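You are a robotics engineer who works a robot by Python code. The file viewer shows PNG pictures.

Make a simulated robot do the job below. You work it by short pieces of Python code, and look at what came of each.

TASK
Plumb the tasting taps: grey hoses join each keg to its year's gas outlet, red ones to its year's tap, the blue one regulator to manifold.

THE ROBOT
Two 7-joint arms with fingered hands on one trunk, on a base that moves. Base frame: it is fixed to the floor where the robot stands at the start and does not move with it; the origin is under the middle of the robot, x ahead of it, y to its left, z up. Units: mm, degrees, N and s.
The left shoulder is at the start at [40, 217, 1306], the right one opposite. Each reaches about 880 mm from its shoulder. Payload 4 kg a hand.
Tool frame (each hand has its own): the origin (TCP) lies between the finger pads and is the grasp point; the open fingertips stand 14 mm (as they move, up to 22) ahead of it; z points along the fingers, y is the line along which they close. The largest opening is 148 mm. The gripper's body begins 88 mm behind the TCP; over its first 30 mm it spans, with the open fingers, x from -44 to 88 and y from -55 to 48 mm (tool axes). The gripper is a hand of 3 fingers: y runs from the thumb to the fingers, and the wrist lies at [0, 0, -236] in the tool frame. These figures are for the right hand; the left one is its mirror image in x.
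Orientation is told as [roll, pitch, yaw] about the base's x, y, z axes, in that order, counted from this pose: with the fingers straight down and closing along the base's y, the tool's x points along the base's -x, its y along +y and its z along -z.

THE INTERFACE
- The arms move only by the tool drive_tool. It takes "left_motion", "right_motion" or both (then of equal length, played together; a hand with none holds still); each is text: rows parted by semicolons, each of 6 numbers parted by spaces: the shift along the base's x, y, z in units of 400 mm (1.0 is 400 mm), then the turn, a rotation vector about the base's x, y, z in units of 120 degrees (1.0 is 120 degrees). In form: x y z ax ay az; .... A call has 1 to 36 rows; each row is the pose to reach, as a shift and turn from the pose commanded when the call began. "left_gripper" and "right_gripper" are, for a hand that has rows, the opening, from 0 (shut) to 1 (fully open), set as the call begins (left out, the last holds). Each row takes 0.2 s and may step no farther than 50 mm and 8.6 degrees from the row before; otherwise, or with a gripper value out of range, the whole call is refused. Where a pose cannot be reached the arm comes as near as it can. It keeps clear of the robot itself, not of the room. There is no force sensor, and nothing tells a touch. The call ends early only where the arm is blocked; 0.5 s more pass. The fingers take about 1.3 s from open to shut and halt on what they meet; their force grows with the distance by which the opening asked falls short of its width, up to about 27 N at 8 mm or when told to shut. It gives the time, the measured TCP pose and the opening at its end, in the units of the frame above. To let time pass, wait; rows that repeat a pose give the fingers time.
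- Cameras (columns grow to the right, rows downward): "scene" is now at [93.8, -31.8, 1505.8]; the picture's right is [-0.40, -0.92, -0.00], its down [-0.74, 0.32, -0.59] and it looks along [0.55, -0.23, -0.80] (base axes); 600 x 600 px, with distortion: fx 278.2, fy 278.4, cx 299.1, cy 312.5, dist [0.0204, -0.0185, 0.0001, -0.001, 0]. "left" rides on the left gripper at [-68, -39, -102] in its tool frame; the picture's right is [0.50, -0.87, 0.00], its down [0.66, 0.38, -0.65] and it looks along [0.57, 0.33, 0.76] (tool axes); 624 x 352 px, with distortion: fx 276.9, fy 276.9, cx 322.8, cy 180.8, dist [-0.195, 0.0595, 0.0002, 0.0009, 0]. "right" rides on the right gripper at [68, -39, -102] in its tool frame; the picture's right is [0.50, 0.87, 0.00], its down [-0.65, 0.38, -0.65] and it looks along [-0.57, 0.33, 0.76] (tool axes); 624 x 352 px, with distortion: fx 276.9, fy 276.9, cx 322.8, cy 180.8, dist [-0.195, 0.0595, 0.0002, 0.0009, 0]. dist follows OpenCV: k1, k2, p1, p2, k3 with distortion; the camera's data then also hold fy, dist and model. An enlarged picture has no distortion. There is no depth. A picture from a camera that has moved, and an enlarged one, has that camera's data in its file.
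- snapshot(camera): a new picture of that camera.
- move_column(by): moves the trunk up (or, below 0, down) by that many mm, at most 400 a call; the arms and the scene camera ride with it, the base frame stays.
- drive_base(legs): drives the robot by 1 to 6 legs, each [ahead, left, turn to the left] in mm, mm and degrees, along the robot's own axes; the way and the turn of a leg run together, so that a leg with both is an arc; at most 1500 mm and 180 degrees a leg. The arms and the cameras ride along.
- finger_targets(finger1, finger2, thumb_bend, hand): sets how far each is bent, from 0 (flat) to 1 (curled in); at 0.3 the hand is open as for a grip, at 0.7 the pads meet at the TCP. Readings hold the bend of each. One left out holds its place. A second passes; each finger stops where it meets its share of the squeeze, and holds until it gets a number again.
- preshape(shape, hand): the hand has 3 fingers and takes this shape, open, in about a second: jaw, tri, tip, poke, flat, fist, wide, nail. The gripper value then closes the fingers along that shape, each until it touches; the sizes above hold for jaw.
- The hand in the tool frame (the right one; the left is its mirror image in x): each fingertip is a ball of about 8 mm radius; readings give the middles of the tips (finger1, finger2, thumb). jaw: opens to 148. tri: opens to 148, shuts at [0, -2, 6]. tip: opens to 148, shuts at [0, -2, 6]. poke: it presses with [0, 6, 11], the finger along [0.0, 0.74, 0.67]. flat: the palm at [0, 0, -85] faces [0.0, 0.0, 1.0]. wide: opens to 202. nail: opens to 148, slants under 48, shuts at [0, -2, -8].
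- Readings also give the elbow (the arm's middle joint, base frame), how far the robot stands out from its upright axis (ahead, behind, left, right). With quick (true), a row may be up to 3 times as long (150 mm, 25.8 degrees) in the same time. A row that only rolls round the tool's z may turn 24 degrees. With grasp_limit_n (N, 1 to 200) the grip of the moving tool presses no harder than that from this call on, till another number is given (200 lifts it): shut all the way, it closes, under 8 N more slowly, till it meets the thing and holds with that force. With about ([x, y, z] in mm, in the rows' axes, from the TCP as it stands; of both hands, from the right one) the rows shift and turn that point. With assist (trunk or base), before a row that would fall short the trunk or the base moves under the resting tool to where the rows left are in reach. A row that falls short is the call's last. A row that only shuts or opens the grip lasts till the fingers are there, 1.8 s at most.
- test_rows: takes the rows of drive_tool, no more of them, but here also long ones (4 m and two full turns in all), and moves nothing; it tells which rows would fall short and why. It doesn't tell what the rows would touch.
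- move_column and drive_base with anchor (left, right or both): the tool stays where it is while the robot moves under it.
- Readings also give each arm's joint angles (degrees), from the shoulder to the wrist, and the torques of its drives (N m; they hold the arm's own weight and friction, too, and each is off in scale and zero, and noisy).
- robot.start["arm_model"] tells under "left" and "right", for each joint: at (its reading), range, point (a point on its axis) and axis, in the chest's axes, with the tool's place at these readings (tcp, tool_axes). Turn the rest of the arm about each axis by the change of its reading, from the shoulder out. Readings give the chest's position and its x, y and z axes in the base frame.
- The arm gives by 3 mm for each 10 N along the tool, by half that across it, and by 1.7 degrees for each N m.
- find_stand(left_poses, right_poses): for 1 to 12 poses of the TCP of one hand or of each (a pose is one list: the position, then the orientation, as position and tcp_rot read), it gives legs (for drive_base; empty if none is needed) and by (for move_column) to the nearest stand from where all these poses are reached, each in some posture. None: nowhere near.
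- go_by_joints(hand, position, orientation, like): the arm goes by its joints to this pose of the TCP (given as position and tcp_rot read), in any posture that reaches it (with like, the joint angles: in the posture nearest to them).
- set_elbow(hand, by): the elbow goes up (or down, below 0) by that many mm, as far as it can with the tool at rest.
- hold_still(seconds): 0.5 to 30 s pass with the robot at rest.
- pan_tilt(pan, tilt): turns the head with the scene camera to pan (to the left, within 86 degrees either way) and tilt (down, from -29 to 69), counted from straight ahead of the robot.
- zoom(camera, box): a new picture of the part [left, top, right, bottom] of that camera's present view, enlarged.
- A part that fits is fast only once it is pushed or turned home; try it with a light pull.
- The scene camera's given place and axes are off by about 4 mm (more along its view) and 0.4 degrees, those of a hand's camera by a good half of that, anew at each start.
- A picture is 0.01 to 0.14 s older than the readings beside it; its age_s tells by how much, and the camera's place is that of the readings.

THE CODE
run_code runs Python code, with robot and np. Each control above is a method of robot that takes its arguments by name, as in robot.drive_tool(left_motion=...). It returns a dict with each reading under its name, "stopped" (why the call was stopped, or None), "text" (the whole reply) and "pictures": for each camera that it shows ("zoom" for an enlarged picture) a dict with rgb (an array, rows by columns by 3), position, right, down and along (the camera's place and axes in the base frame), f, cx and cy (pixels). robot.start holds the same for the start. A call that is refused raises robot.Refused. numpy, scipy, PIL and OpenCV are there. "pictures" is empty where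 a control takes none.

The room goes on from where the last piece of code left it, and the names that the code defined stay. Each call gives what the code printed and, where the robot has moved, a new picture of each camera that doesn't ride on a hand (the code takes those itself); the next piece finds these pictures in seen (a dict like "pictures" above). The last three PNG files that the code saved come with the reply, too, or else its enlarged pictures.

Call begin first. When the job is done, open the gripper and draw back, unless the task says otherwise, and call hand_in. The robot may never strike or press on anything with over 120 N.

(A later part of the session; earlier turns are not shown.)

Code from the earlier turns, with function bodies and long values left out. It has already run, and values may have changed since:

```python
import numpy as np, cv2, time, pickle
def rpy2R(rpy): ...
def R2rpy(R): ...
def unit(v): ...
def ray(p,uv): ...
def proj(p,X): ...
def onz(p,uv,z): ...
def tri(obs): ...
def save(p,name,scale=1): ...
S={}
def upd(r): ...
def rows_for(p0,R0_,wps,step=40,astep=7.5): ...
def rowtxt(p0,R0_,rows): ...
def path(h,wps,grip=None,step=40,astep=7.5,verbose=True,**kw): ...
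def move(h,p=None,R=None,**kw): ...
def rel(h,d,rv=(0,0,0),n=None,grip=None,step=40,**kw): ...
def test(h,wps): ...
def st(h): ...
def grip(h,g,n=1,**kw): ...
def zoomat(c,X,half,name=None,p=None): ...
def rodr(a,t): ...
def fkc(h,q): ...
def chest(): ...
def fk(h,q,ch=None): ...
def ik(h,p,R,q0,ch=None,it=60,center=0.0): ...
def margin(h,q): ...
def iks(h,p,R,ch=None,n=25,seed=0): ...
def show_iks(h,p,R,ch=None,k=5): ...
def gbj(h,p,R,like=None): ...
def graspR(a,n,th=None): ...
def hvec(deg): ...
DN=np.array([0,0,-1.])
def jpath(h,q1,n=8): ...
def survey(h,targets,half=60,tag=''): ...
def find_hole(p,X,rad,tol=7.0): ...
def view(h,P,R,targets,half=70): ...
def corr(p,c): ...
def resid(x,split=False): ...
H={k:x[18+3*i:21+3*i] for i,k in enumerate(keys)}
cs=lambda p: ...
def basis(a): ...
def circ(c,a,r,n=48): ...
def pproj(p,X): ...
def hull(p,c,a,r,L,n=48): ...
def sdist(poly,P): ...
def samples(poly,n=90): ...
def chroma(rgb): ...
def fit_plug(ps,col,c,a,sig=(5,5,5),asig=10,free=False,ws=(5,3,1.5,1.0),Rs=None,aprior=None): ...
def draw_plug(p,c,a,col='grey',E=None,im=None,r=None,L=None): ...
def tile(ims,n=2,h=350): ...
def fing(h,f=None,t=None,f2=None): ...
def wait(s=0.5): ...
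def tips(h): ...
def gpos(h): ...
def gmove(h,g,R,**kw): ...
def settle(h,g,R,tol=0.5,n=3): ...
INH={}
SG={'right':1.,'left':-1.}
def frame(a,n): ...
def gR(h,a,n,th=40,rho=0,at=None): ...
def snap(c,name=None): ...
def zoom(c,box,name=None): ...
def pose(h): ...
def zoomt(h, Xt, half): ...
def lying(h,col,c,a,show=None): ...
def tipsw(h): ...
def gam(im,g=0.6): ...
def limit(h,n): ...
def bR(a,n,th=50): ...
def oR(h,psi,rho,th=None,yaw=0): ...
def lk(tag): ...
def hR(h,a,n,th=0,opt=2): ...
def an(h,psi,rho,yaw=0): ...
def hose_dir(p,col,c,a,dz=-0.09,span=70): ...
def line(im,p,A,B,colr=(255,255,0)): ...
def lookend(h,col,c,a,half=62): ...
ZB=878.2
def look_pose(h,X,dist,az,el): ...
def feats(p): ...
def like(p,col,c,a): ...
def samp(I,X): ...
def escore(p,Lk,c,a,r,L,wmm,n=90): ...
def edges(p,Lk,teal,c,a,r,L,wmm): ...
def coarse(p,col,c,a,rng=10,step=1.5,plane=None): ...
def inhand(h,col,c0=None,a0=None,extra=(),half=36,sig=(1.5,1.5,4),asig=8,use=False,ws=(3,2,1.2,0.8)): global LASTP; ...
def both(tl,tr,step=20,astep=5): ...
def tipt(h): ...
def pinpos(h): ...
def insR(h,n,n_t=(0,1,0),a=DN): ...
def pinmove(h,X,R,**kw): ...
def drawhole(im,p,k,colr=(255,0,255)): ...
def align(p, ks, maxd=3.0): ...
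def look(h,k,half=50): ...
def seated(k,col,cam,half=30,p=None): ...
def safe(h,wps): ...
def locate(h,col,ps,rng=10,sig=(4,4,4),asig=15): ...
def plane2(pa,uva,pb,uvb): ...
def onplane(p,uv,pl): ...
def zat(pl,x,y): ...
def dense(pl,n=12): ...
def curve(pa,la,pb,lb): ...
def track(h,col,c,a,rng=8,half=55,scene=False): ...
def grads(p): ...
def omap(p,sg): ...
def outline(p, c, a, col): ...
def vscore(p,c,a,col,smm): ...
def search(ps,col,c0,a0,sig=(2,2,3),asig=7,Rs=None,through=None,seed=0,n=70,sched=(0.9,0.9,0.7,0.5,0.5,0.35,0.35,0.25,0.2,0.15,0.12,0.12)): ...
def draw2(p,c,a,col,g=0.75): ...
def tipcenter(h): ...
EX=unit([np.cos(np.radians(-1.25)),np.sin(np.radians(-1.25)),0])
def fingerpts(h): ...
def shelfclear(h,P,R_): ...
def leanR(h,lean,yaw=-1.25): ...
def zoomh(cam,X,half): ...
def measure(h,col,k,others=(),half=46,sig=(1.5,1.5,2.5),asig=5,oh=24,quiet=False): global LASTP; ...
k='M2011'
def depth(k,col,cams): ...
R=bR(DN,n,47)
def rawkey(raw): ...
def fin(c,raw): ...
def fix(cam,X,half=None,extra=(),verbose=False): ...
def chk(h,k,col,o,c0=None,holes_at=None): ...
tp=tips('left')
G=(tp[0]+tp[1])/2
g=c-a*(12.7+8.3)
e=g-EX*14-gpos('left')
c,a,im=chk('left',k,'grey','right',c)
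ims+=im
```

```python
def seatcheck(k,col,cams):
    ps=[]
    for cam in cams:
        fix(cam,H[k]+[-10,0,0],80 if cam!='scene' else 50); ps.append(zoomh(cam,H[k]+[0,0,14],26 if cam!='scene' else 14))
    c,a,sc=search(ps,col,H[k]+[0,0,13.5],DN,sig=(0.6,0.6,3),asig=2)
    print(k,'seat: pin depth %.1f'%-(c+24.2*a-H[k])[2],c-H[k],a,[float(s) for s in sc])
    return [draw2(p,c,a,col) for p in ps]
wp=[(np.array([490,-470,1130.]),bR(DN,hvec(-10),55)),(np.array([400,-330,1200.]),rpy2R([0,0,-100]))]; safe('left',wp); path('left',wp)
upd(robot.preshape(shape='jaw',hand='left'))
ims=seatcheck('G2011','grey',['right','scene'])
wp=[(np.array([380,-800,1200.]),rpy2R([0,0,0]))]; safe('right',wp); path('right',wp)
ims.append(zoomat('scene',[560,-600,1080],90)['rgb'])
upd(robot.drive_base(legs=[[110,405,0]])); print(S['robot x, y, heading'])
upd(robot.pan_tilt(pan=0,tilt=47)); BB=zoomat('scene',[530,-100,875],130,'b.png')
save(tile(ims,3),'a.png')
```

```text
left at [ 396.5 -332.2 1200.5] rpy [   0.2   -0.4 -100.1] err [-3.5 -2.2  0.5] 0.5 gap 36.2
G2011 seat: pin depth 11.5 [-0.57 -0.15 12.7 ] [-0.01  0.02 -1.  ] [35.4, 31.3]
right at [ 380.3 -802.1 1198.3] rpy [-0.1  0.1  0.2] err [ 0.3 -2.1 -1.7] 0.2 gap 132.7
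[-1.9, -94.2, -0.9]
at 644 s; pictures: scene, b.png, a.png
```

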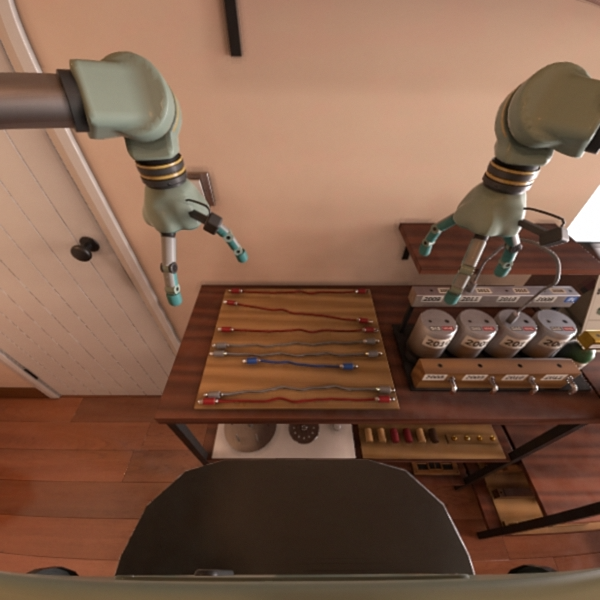

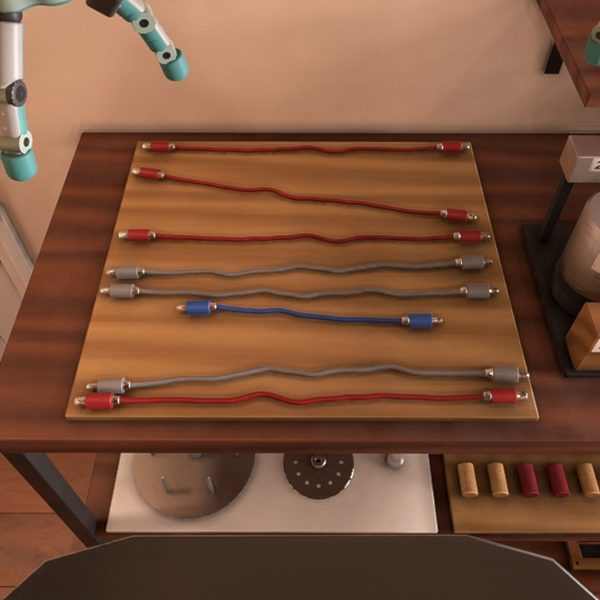

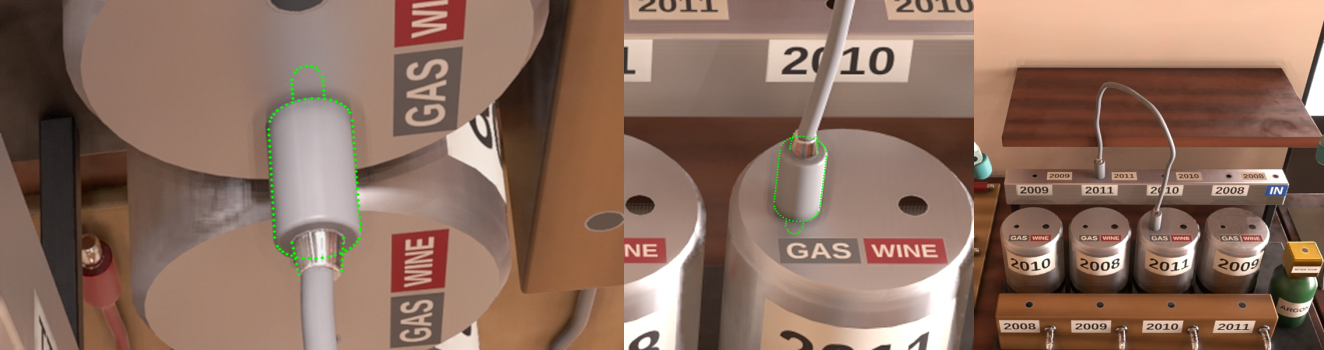

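```python
def lookend(h,col,c,a,half=62):
    P,R_=pose(h); V=zoomt(h,R_.T@(c-a*18-P),half); c=np.array([c[0],c[1],ZB])
    c,a,sc=search([V],col,c,a,sig=(3.5,3.5,0.6),asig=5)
    J,d,s2=hose_dir(V,col,c,a)
    print('plug',c,a,float(sc[0]),'J',J,'d',d,'score %.2f'%s2)
    return c,a,J,d,line(draw2(V,c,a,col,0.8),V,J,J+45*d)
def hover_end(h,col,c,a,opt=2):
    global G
    G=np.array([0,-4.5,6.]); R=hR(h,a,DN,opt=opt); P=c-a*38
    wp=[(P+[0,0,130],R),(P+[0,0,42]-R@G,R)]; safe(h,wp); path(h,wp,grip=0.42); wait()
    return lookend(h,col,c,a)
def pick_end(h,col,J,d,opt=2,back=14,op=0.15,z=877.3,gy=-4.5):
    global G
    G=np.array([0,gy,6.]); R=hR(h,-unit(d*[1,1,0]),DN,opt=opt); g=J+back*d; g[2]=z
    gmove(h,g+[0,0,14],R,step=12,grip=op,verbose=False); wait(); V=zoomt(h,G,70); e=gpos(h)-g; print(e)
    rel(h,[-e[0]*0.6,-e[1]*0.6,-e[2]-1],n=4); wait(); V=zoomt(h,G,70); e=gpos(h)-g; print(e,tipsw(h)[:,2])
    if e[2]>0.8:
        rel(h,[0,0,-e[2]],n=1); wait(); V=zoomt(h,G,70); print(gpos(h)-g,tipsw(h)[:,2])
    ims=[gam(V['rgb'])]
    grip(h,0,3); wait(0.5); print(tips(h).ravel(),S[h+'_finger_gap'])
    rel(h,[0,0,12],n=4); rel(h,[0,-6*SG[h]*-1,30],n=4); wait(); V=zoomt(h,G,80); print(tips(h).ravel(),S[h+'_finger_gap'])
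    return ims+[gam(V['rgb']),zoomat('scene',gpos(h),45)['rgb']]
c=onz(BB,(123,291),ZB); a=np.array([0,1.,0]); print(c)
c,a,J,d,im=hover_end('left','grey',c,a)
ims=[im]
if abs(d[1])>0.9: ims+=pick_end('left','grey',J,d)
save(tile(ims),'a.png')
```

```text
[545.31 107.16 878.2 ]
left at [549.3  70.7 928.7] rpy [ -0.1   0.2 -89.8] err [-0.51  1.54  2.5 ] 0.3 gap 61.0
plug [545.81 107.83 878.18] [0.02 1.   0.03] 59.0 J [545.37  87.14 877.63] d [-0.01 -1.   -0.09] score 0.89
[ 2.03 -1.36 14.39]
[-1.26 -2.38  0.17] [878.04 877.88 877.54]
[-1.2  5.7  4.9  5.6  2.1  6.2  0.1 -8.3  7.1] 0.0
[ 1.9  6.3  3.5  7.2  0.8  6.6 -0.4 -7.5  6.6] 0.0
at 656 s; pictures: scene, a.png
```

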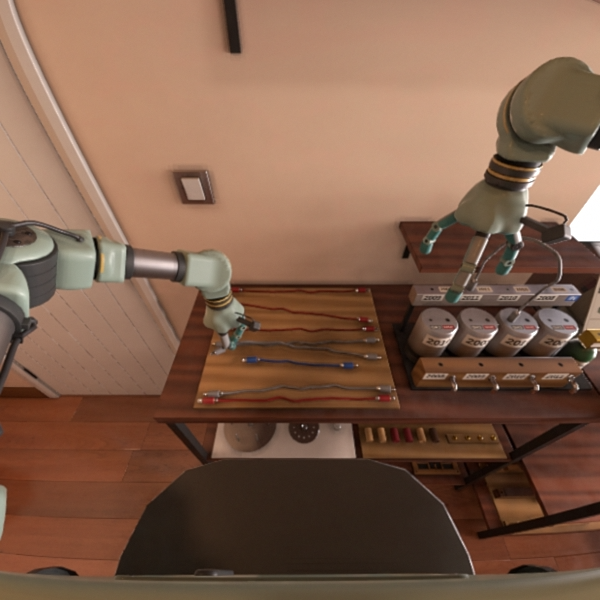

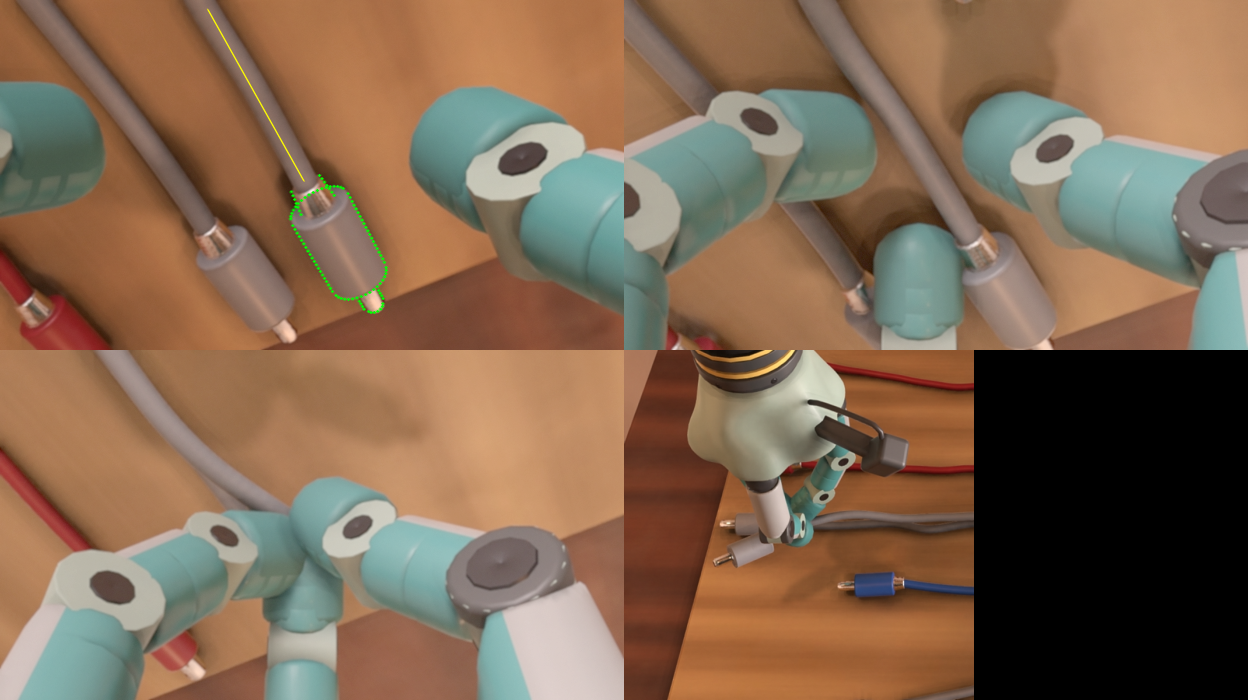

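```python
Rhang=rpy2R([49.8,-6.6,-108.4]); Rmid=rpy2R([29.6,-4.5,-90])
def lift_hang(x0,top=1380):
    Rv_=pose('left')[1]; p=pose('left')[0]
    wp=[(np.array([x0,p[1]-25,1000.]),Rv_),(np.array([(x0+480)/2,-30,1150.]),rpy2R([10,0,-90])),(np.array([490,-75,1265.]),Rmid),(np.array([500,-90,top]),Rhang)]
    safe('left',wp); path('left',wp,step=16,astep=4); wait(2)
def find_hang(cam,col,cg,rng=70):
    # look for a hanging plug around cg in the scene and a hand camera
    Zs=zoomat('scene',cg,45); V=zoomh(cam,cg,50); return Zs,V
wp=[(np.array([420,-370,1130.]),bR(DN,hvec(30),62))]; safe('right',wp); path('right',wp,grip=0.4)
lift_hang(545)
upd(robot.pan_tilt(pan=0,tilt=40))
Zs,V=find_hang('right','grey',np.array([550,-155,1015.])); st('right')
save(tile([Zs['rgb'],V['rgb']],2,600),'a.png')
```

```text
right at [ 417.9 -371.3 1130.5] rpy [ 28.    0.  -60.1] err [-2.1 -1.3  0.5] 0.1 gap 58.9
left at [ 499.7  -91.2 1380.2] rpy [  49.9   -6.7 -108.3] err [-0.3 -1.2  0.2] 0.2 gap 0.0
right [ 417.8 -371.3 1130.6] [ 28.    0.  -60.1] gap 58.9 q [118.1, 71.9, -112.5, 136.2, 103.8, -74.9, 56.8] elbow [160.4, -651.8, 1350.0]
at 671 s; pictures: scene, a.png
```

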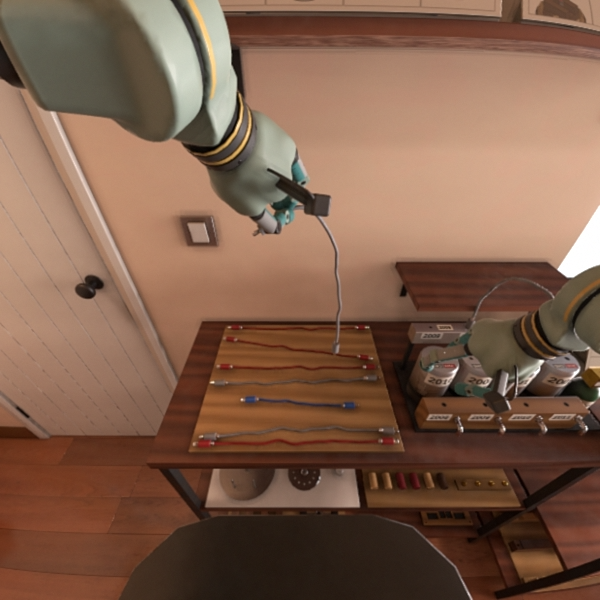

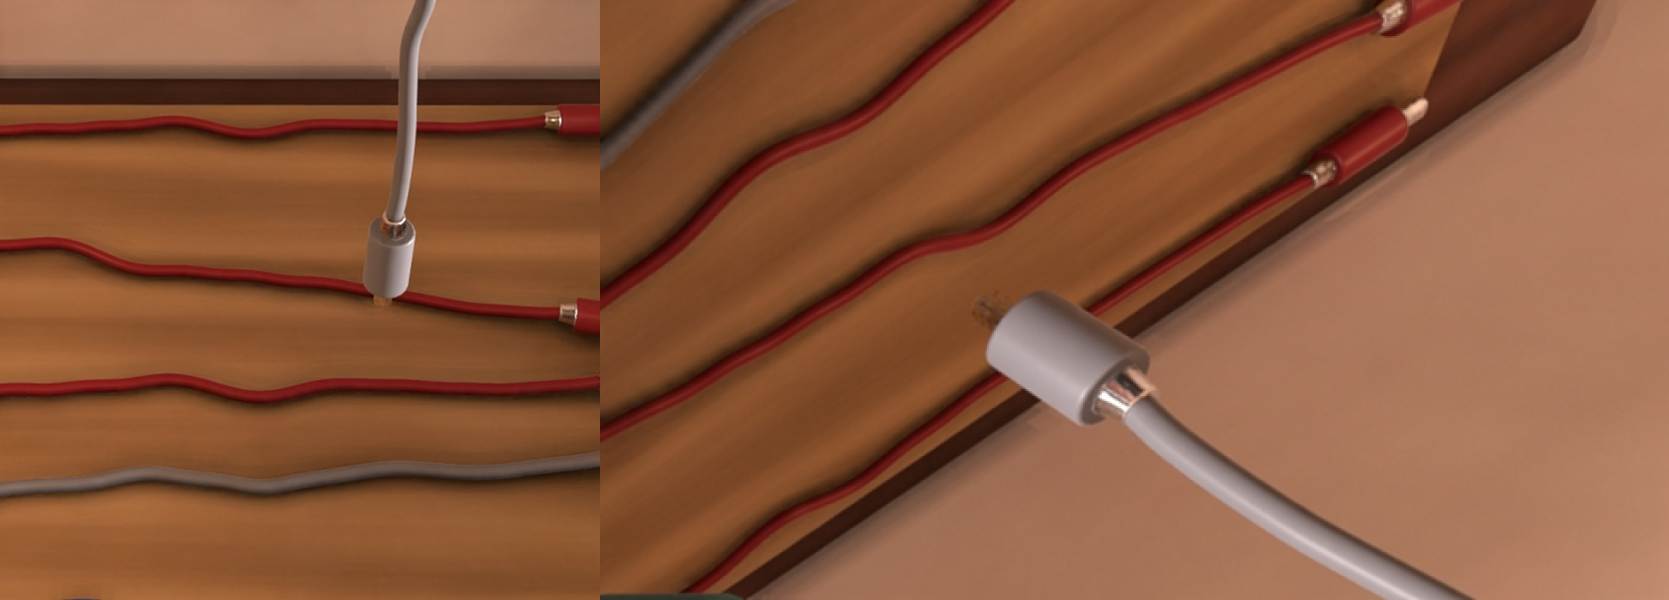

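```python
import inspect
print(tri([(Zs,(389,260)),(V,(273,208))]))
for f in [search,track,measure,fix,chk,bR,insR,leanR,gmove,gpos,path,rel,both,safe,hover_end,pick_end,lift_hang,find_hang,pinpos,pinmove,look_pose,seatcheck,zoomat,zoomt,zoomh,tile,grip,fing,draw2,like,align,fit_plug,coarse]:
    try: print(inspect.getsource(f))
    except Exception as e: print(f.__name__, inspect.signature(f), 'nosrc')
```

```text
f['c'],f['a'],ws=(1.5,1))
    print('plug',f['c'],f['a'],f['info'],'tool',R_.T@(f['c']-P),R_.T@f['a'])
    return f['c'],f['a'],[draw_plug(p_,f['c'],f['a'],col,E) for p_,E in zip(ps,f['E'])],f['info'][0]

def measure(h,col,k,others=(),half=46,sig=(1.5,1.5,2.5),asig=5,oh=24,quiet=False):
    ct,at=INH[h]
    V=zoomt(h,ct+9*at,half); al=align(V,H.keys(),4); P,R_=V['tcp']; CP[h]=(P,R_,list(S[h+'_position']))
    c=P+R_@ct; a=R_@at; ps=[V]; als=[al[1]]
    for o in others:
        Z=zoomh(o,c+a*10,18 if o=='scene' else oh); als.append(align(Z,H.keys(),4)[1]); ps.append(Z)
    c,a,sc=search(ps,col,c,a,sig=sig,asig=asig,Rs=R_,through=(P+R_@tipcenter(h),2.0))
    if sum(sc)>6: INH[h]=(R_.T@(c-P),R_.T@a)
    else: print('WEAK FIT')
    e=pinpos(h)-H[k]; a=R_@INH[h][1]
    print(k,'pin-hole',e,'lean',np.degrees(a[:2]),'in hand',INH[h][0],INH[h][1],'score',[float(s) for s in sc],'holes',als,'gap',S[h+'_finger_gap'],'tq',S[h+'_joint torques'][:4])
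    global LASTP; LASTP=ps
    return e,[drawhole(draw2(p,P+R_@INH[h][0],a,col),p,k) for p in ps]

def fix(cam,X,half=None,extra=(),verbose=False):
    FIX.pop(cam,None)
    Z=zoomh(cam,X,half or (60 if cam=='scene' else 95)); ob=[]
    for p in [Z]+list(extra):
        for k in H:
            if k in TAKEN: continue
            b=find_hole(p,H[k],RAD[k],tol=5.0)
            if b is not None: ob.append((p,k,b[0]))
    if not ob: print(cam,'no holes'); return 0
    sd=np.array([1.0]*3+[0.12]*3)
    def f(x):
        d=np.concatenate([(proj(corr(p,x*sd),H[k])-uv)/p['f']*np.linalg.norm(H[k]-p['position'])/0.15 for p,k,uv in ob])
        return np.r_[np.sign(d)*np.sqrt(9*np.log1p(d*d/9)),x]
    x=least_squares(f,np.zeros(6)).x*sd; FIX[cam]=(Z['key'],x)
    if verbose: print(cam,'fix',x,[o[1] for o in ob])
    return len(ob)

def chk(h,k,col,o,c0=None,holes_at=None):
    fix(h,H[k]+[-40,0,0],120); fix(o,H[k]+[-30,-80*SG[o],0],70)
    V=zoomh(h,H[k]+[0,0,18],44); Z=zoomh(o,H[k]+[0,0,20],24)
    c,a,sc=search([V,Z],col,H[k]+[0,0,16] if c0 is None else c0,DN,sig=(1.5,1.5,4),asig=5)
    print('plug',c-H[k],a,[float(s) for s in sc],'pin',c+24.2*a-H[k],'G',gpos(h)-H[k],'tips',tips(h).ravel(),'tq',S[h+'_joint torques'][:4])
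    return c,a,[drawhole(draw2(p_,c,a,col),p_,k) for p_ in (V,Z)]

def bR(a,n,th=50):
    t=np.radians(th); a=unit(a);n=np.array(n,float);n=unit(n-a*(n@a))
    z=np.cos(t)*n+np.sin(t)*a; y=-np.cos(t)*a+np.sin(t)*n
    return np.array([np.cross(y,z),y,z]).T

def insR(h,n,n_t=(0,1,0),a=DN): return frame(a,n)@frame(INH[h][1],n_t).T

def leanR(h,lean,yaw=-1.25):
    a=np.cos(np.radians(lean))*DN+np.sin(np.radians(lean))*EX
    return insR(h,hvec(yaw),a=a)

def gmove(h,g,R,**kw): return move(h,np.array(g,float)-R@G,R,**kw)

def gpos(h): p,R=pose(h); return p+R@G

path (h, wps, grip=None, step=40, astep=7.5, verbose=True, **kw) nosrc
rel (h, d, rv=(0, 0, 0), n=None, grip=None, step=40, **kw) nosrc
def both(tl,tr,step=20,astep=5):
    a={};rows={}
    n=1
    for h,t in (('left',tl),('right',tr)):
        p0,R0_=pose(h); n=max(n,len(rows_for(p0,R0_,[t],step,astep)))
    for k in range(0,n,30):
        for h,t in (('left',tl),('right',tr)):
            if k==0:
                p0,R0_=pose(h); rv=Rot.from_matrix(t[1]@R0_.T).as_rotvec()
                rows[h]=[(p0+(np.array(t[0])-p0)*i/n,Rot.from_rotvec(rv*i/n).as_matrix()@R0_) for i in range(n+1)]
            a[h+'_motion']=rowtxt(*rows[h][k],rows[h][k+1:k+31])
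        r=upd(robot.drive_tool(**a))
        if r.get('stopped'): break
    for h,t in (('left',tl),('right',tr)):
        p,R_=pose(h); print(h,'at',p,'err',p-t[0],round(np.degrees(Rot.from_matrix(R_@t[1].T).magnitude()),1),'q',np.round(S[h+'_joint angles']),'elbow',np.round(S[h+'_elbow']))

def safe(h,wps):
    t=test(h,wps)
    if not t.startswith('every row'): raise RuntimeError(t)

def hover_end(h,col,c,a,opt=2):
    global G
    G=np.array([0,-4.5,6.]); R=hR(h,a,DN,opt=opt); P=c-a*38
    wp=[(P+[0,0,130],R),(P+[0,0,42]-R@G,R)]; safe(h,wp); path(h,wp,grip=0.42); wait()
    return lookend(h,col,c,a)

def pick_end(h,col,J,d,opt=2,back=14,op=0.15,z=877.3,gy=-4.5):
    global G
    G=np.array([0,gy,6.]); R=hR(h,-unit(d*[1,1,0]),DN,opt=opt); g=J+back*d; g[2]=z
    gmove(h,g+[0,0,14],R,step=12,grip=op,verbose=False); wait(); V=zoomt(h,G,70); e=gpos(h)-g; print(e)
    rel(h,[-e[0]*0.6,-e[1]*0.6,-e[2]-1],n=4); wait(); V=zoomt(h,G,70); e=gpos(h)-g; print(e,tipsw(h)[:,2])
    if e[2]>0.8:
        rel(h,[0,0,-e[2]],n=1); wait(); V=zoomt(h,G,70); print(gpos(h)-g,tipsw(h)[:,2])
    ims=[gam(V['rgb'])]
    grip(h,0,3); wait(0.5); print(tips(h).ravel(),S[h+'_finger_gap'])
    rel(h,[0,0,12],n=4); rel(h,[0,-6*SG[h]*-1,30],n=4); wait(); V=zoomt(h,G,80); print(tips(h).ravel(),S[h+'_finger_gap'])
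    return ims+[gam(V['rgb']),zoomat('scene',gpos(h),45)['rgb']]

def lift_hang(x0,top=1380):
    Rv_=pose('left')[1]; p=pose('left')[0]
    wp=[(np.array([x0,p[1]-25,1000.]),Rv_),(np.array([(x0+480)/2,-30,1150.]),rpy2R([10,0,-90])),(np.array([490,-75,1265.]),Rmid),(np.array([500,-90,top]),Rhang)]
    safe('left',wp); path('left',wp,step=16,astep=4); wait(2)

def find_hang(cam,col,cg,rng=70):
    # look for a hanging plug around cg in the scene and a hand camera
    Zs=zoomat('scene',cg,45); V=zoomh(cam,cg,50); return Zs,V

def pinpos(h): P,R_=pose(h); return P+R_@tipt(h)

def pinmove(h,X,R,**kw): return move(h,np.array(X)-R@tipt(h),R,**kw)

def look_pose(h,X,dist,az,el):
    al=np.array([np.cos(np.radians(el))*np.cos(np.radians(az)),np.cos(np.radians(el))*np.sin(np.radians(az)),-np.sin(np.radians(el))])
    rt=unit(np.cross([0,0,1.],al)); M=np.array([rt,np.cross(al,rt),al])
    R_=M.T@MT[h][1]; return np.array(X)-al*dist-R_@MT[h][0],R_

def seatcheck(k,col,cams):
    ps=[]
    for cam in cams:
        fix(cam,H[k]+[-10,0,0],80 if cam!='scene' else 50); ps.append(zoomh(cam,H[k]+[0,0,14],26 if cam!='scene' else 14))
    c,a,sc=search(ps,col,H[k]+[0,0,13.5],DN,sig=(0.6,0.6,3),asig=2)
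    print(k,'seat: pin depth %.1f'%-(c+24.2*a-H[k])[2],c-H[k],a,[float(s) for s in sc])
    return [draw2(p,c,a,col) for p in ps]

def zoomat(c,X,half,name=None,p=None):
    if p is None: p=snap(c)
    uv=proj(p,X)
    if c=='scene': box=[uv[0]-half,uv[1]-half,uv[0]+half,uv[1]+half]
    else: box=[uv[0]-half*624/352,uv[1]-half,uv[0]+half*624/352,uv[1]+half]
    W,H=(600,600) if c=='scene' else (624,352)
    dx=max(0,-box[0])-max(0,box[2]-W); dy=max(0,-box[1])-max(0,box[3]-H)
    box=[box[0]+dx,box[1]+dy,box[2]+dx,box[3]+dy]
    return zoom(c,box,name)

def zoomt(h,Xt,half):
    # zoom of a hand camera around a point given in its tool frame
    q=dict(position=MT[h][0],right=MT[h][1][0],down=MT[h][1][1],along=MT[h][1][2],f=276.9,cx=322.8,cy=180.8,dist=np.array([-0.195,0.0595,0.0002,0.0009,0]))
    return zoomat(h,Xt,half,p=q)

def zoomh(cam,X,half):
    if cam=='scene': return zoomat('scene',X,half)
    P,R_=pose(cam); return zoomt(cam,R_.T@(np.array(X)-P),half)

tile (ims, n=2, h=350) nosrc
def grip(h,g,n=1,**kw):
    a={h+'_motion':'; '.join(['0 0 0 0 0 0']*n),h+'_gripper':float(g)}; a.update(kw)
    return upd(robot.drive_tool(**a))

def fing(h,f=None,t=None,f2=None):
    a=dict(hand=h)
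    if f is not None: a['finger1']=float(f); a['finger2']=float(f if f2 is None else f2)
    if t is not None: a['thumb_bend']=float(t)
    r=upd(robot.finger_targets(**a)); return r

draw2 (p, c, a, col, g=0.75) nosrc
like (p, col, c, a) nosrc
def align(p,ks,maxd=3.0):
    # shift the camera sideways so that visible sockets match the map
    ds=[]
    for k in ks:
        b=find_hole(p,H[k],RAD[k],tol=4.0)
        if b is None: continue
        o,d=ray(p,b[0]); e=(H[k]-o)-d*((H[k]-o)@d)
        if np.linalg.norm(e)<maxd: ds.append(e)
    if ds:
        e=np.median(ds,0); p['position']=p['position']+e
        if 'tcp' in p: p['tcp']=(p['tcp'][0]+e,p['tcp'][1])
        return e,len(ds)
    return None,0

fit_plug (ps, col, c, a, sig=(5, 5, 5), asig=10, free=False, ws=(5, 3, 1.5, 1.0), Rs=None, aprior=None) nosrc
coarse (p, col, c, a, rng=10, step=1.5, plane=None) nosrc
at 671 s; pictures: none, as the robot has not moved
```

```python
print(tri([(Zs,(389,260)),(V,(273,208))]))
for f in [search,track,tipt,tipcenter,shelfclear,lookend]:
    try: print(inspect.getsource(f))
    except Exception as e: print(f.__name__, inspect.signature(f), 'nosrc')
print(G, INH)
print(S['left_position'],S['right_position'])
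import os; print(os.getcwd(), sorted(os.listdir('.'))[:60])
```

```text
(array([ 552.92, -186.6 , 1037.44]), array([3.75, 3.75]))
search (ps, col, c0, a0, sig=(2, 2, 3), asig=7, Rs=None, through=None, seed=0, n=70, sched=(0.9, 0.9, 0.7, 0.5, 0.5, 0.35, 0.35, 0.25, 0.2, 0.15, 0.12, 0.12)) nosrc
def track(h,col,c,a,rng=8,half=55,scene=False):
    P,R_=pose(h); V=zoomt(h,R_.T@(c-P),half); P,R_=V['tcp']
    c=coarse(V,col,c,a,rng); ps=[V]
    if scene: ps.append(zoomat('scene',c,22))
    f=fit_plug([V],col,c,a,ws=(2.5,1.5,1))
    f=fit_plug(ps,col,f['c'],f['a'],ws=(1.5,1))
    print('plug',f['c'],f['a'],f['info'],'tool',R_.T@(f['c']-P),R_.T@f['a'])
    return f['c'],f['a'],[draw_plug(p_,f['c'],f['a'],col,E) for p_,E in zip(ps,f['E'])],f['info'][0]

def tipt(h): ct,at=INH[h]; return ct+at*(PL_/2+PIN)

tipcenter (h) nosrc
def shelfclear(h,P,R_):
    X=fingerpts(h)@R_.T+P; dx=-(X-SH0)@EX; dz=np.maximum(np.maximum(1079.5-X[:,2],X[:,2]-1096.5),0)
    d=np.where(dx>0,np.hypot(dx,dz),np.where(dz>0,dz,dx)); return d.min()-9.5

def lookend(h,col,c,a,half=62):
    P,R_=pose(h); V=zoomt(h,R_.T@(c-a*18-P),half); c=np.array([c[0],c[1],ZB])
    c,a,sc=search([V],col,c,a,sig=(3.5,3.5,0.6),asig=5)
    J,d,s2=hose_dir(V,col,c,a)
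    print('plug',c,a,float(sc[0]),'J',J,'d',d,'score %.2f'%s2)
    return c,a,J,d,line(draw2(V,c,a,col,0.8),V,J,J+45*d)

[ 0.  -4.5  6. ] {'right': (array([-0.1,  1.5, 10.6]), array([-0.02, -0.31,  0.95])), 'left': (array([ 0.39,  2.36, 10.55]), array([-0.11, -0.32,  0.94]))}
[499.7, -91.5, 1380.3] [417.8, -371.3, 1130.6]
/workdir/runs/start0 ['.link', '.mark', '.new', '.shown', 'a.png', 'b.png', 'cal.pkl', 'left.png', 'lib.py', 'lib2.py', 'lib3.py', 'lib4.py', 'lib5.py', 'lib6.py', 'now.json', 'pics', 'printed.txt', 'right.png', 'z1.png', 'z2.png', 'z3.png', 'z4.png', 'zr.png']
at 671 s; pictures: none, as the robot has not moved
```

```python
wait(1)
c=np.array([553,-186.6,1037.])
Zs,V=find_hang('right','grey',c)
save(tile([Zs['rgb'],gam(V['rgb'])],2,500),'a.png') if False else None
import subprocess
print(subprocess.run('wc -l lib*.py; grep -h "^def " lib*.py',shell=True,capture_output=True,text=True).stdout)
```

```text
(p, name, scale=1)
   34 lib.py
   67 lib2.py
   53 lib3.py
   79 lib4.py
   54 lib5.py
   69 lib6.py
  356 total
at 675 s; pictures: scene, 1146_zoom.png, 1147_zoom.png
```

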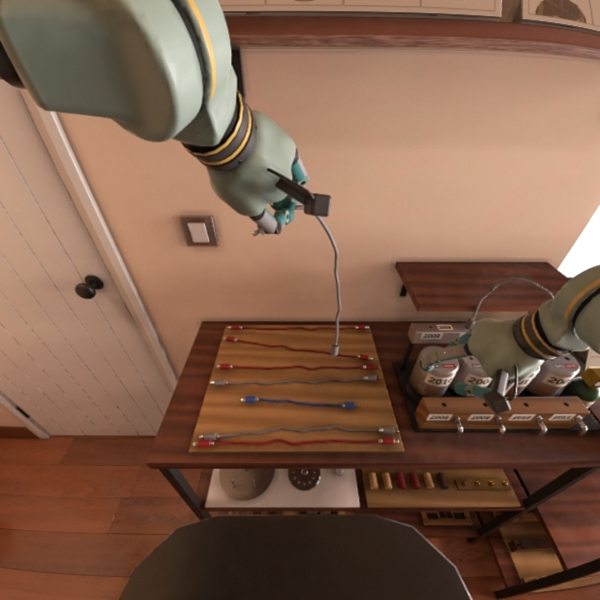

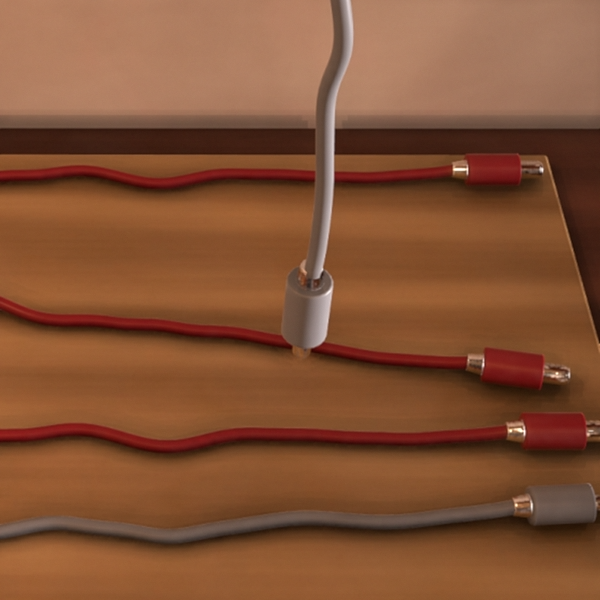

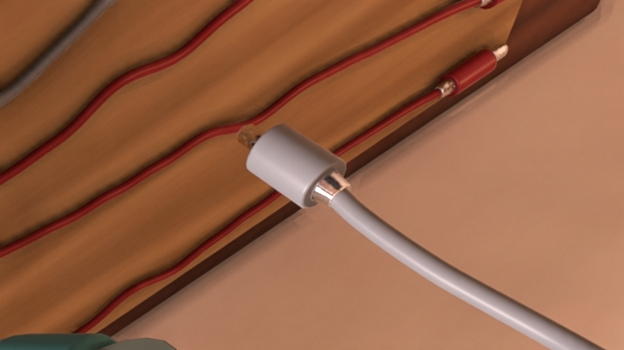

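```python
X,res=tri([(Zs,(308,308)),(V,(297,166))]); print(X,res)
c,a,sc=search([Zs,V],'grey',X,DN,sig=(3,3,3),asig=15)
print(c,a,sc)
save(tile([draw2(Zs,c,a,'grey'),draw2(V,c,a,'grey')]),'a.png')
G=np.array([0,-3.5,8.])
n=hvec(30); R=bR(a,n,58)
wp=[(c-70*n+[0,0,15]-R@G,R),(c-35*n-R@G,R),(c-R@G,R)]
print(test('right',wp)); print(R2rpy(R))
```

```text
[ 545.97 -188.02 1038.13] [1.86 1.86]
[ 545.24 -187.58 1042.55] [-0.04  0.01 -1.  ] [np.float64(51.4), np.float64(10.8)]
every row is in reach
right fingertips at the last pose, as now bent (base frame): [[546.0, -152.0, 1056.0], [578.0, -208.0, 1054.0], [520.0, -203.0, 1027.0]]
[ 30.14   1.81 -60.  ]
at 678 s; pictures: scene, a.png
```

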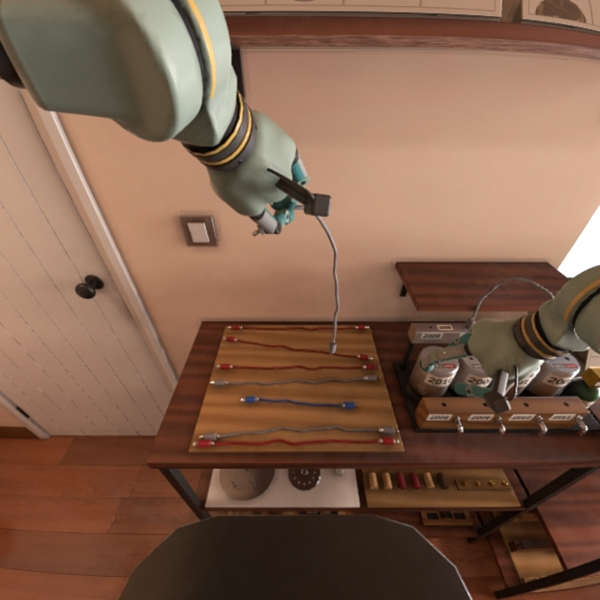

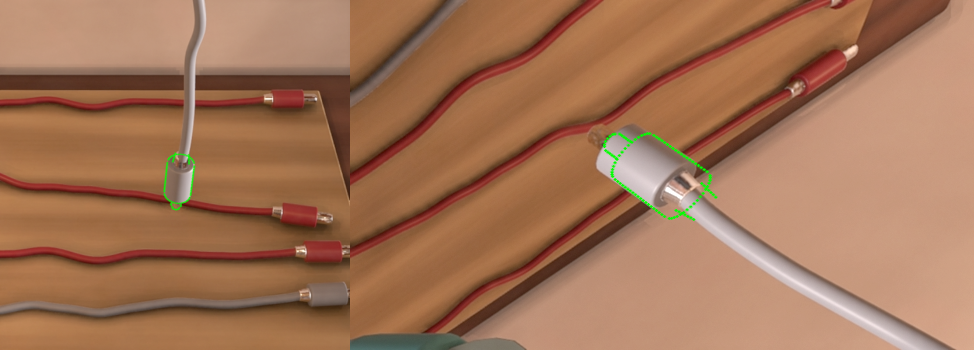

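```python
def watch(cam,col,c,a,n=5,dt=0.25,half=22):
    out=[]
    for i in range(n):
        Z=zoomh(cam,c,half)
        c1=coarse(Z,col,c,a,14)
        out.append(c1)
    return np.array(out)
wait(8)
print(watch('scene','grey',c,a,5)); print(S.get('time'))
```

```text
[[ 544.13 -189.39 1041.87]
 [ 544.13 -189.39 1041.87]
 [ 544.13 -189.39 1041.87]
 [ 544.13 -189.39 1041.87]
 [ 544.13 -189.39 1041.87]]
None
at 686 s; pictures: scene, 1157_zoom.png, 1159_zoom.png, 1161_zoom.png
```

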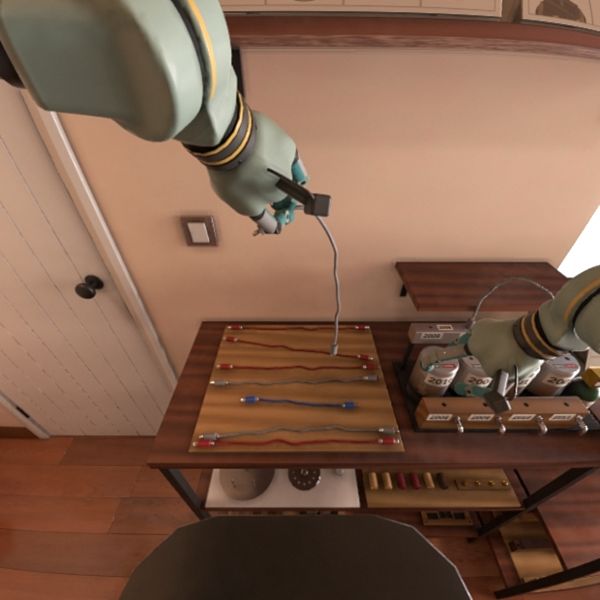

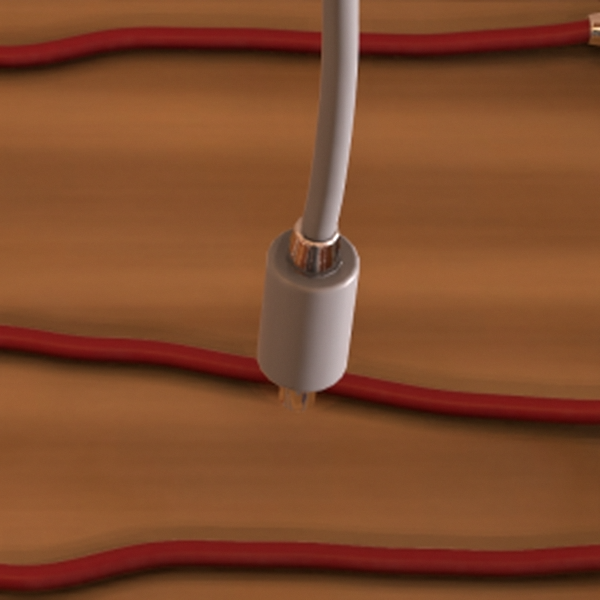

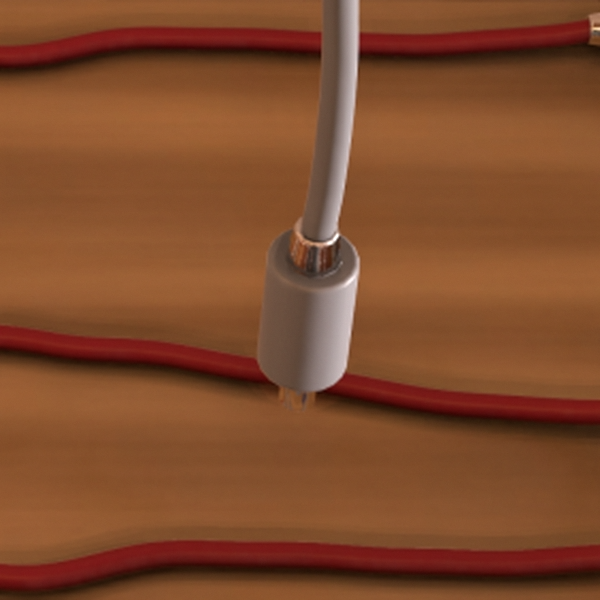

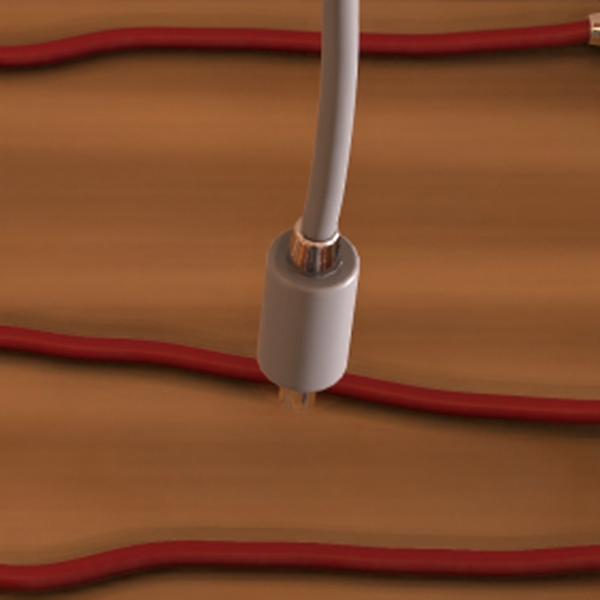

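```python
def refit(h,col,c,a,half=55,scene=True,sig=(3,3,3),asig=7,other=None):
    P,R_=pose(h); V=zoomt(h,R_.T@(c-P),half); P,R_=V['tcp']; ps=[V]
    c,a,sc=search(ps,col,c,a,sig=sig,asig=asig)
    if scene: 
        Z=zoomat('scene',c,22); ps.append(Z)
    print('plug',c,a,[float(s) for s in sc],'tool',R_.T@(c-P),R_.T@a)
    return c,a,[draw2(p,c,a,col) for p in ps],float(sc[0])
Zs,V=find_hang('right','grey',c)
c,a,sc=search([Zs,V],'grey',np.array([545,-188.5,1040.]),DN,sig=(3,3,3),asig=15); print(c,a,sc)
ims=[draw2(Zs,c,a,'grey'),draw2(V,c,a,'grey')]
G=np.array([0,-3.5,8.])
n=hvec(30); R=bR(a,n,58)
wp=[(c-75*n+[0,0,15]-R@G,R),(c-35*n-R@G,R)]; safe('right',wp); path('right',wp,grip=0.36,step=25); wait(1)
c,a,im,s=refit('right','grey',c,a); ims+=im
save(tile(ims),'a.png')
```

```text
[ 547.  -189.7 1038.2] [-0.02 -0.02 -1.  ] [np.float64(46.5), np.float64(44.3)]
right at [ 515.6 -205.8 1048.3] rpy [ 30.3  -0.6 -59.9] err [-0.15  1.85  1.43] 0.2 gap 52.7
plug [ 546.16 -188.73 1037.58] [-0.05  0.   -1.  ] [48.2] tool [ 0.26 26.1  25.39] [ 0.04 -0.54  0.84]
at 690 s; pictures: scene, a.png
```

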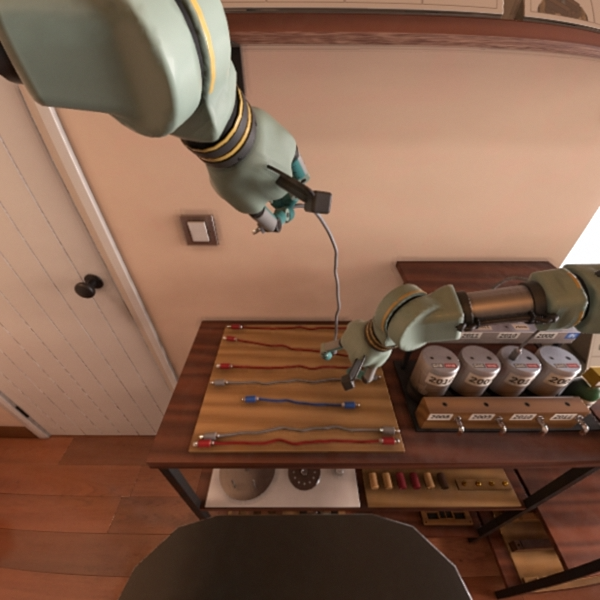

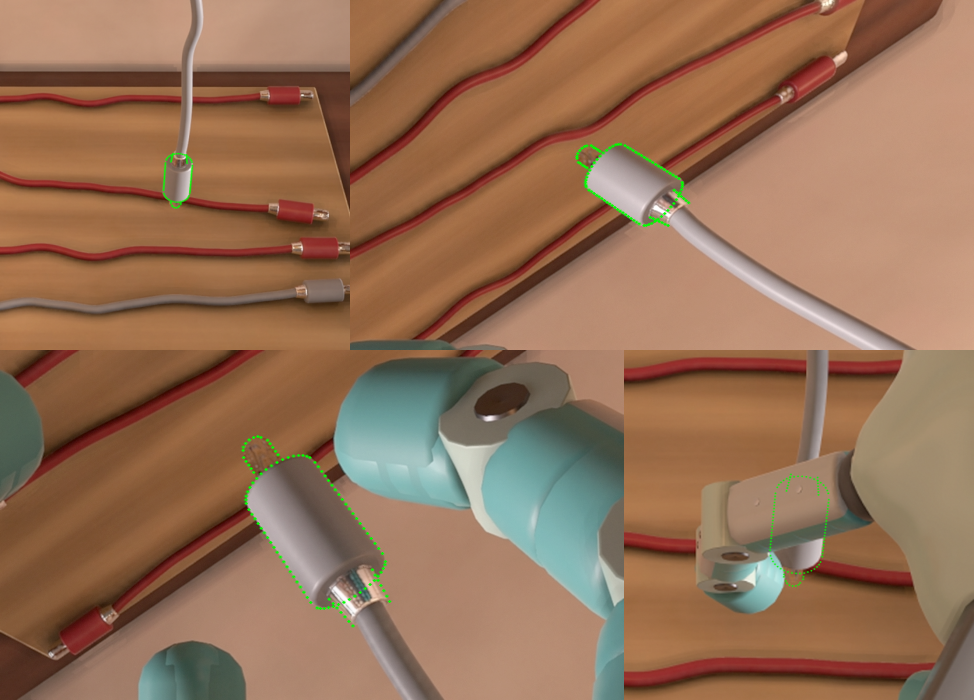

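```python
def cclose(h,col,c,a,R,G_=(0,-3.5,8.)):
    global G
    G=np.array(G_); ims=[]
    gmove(h,c,R,step=12,verbose=False); wait(0.8)
    for it in range(3):
        c,a,im,s=refit(h,col,c,a,half=50,scene=False,sig=(2,2,2),asig=5)
        e=c-gpos(h)
        if s<12: print('weak'); return None,im
        if np.linalg.norm(e)<1.8: break
        rel(h,e,n=2); wait(0.7)
    ims+=im
    grip(h,0.17,2); grip(h,0,3); wait(0.5)
    print('gap',S[h+'_finger_gap'],tips(h).ravel())
    ok=inhand(h,col,ims)
    return ok,ims
def inhand(h,col,ims,ct=(0,1.5,10.5),at=(0,-0.31,0.95)):
    ct=np.array(ct,float); at=unit(at)
    V=zoomt(h,ct+5*at,50); P,R_=V['tcp']
    c,a,sc=search([V],col,P+R_@ct,R_@at,sig=(1.5,1.5,2.5),asig=6,Rs=R_,through=(P+R_@tipcenter(h),2.0))
    INH[h]=(R_.T@(c-P),R_.T@a); print('in hand',h,INH[h],[float(s) for s in sc]); ims.append(draw2(V,c,a,col))
    return sc[0]>6 and S[h+'_finger_gap']>9
ok,ims=cclose('right','grey',c,a,R); print(ok); save(tile(ims),'a.png')
```

```text
plug [ 547.69 -188.55 1038.66] [-0.03 -0.   -1.  ] [48.6] tool [ 0.84 -2.56  8.03] [ 0.03 -0.53  0.85]
gap 22.1 [ 10.4   6.3   2.   -9.8   5.9   1.7  -0.2 -14.    4.1]
in hand right (array([-0.96, -2.04, 10.41]), array([ 0.03, -0.1 ,  0.99])) [14.8]
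True
at 695 s; pictures: scene, a.png
```

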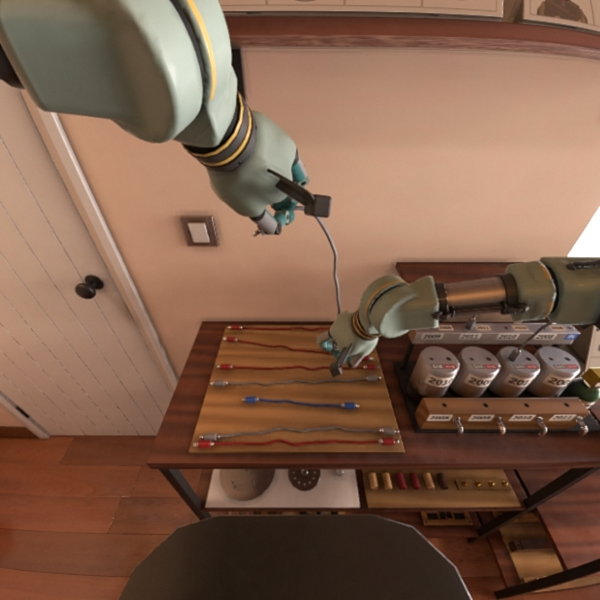

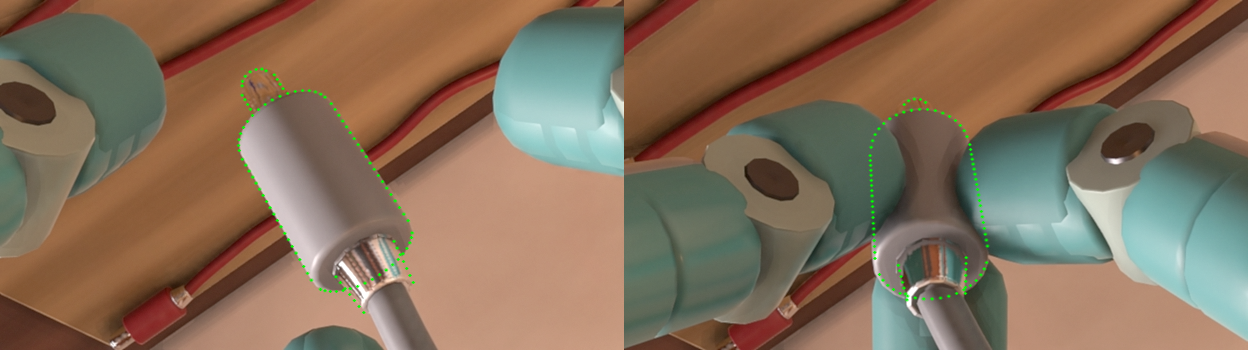

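```python
wait(1)
print('gap',S['right_finger_gap'],tips('right').ravel(), {k:v for k,v in S.items() if 'right' in k and ('bend' in k or 'finger' in k)})
ims=[]; print(inhand('right','grey',ims,*INH['right']))
ims.append(gam(snap('right')['rgb'])); ims.append(zoomat('scene',gpos('right'),30)['rgb'])
save(tile(ims),'a.png')
```

```text
gap 22.1 [ 10.4   6.3   2.   -9.8   5.9   1.7  -0.2 -14.    4.1] {'right_finger_gap': 22.1, 'right_bend': [0.7, 0.7, 0.65], 'right_fingertips': [[10.4, 6.3, 2.0], [-9.8, 5.9, 1.7], [-0.2, -14.0, 4.1]]}
in hand right (array([-0.45, -2.45,  9.58]), array([-0.02, -0.08,  1.  ])) [15.5]
True
at 696 s; pictures: scene, a.png
```

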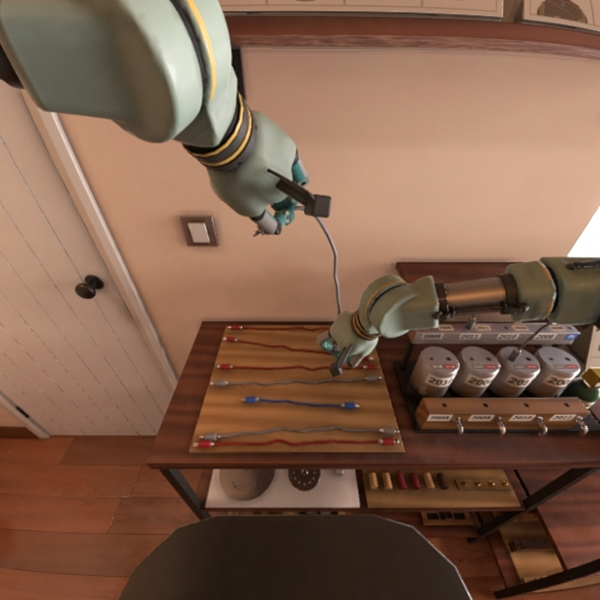

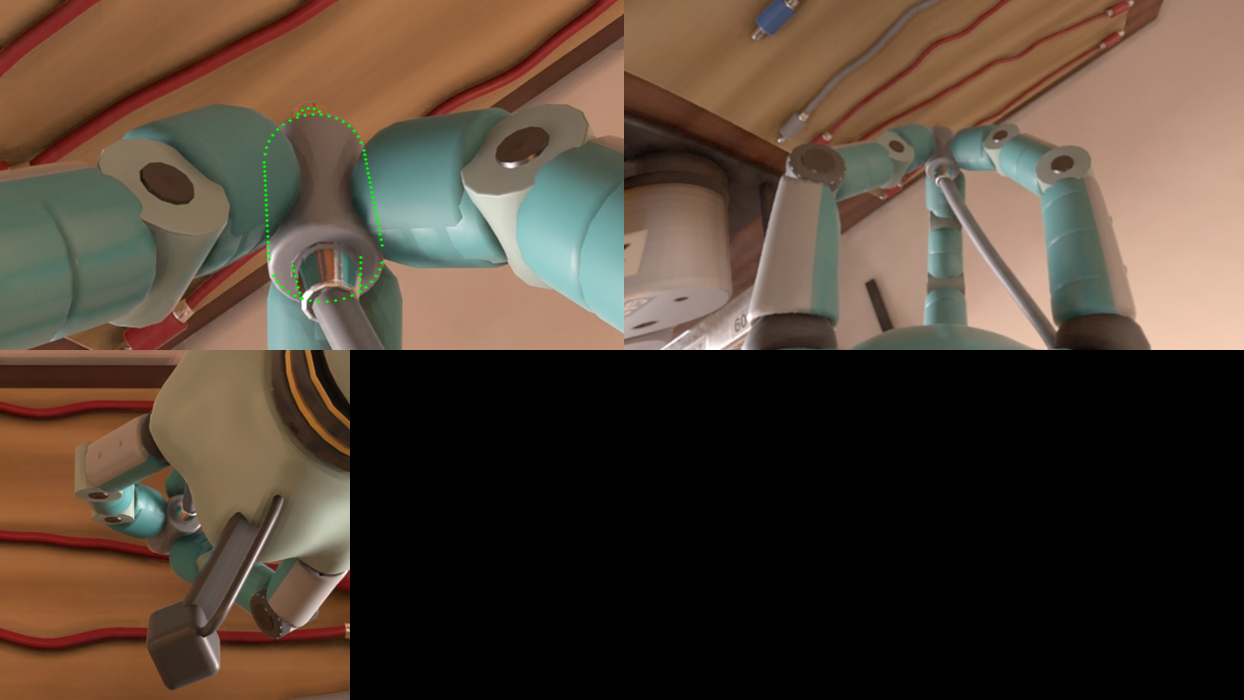

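```python
grip('right',0.1,2); print(tips('right').ravel(),S['right_finger_gap'])
grip('right',0.17,2); print(tips('right').ravel(),S['right_finger_gap'])
grip('right',0.33,2); wait(4)
c,a,im,s=refit('right','grey',c,a,half=50,scene=False,sig=(3,3,2),asig=5)
save(tile(im),'a.png'); print(tips('right').ravel(),S['right_finger_gap'])
```

```text
[ 10.4   6.3   2.   -9.8   5.9   1.7  -0.2 -14.    4.1] 22.1
[ 11.3   7.5   2.5 -12.3   7.2   3.    0.  -16.6   4.2] 24.4
plug [ 551.26 -184.59 1038.15] [ 0.03  0.01 -1.  ] [48.9] tool [ 2.44  1.58 11.16] [ 0.01 -0.48  0.88]
[ 28.1  15.4   4.9 -28.   15.9   6.4  -0.1 -33.    5.9] 50.0
at 703 s; pictures: scene, a.png
```

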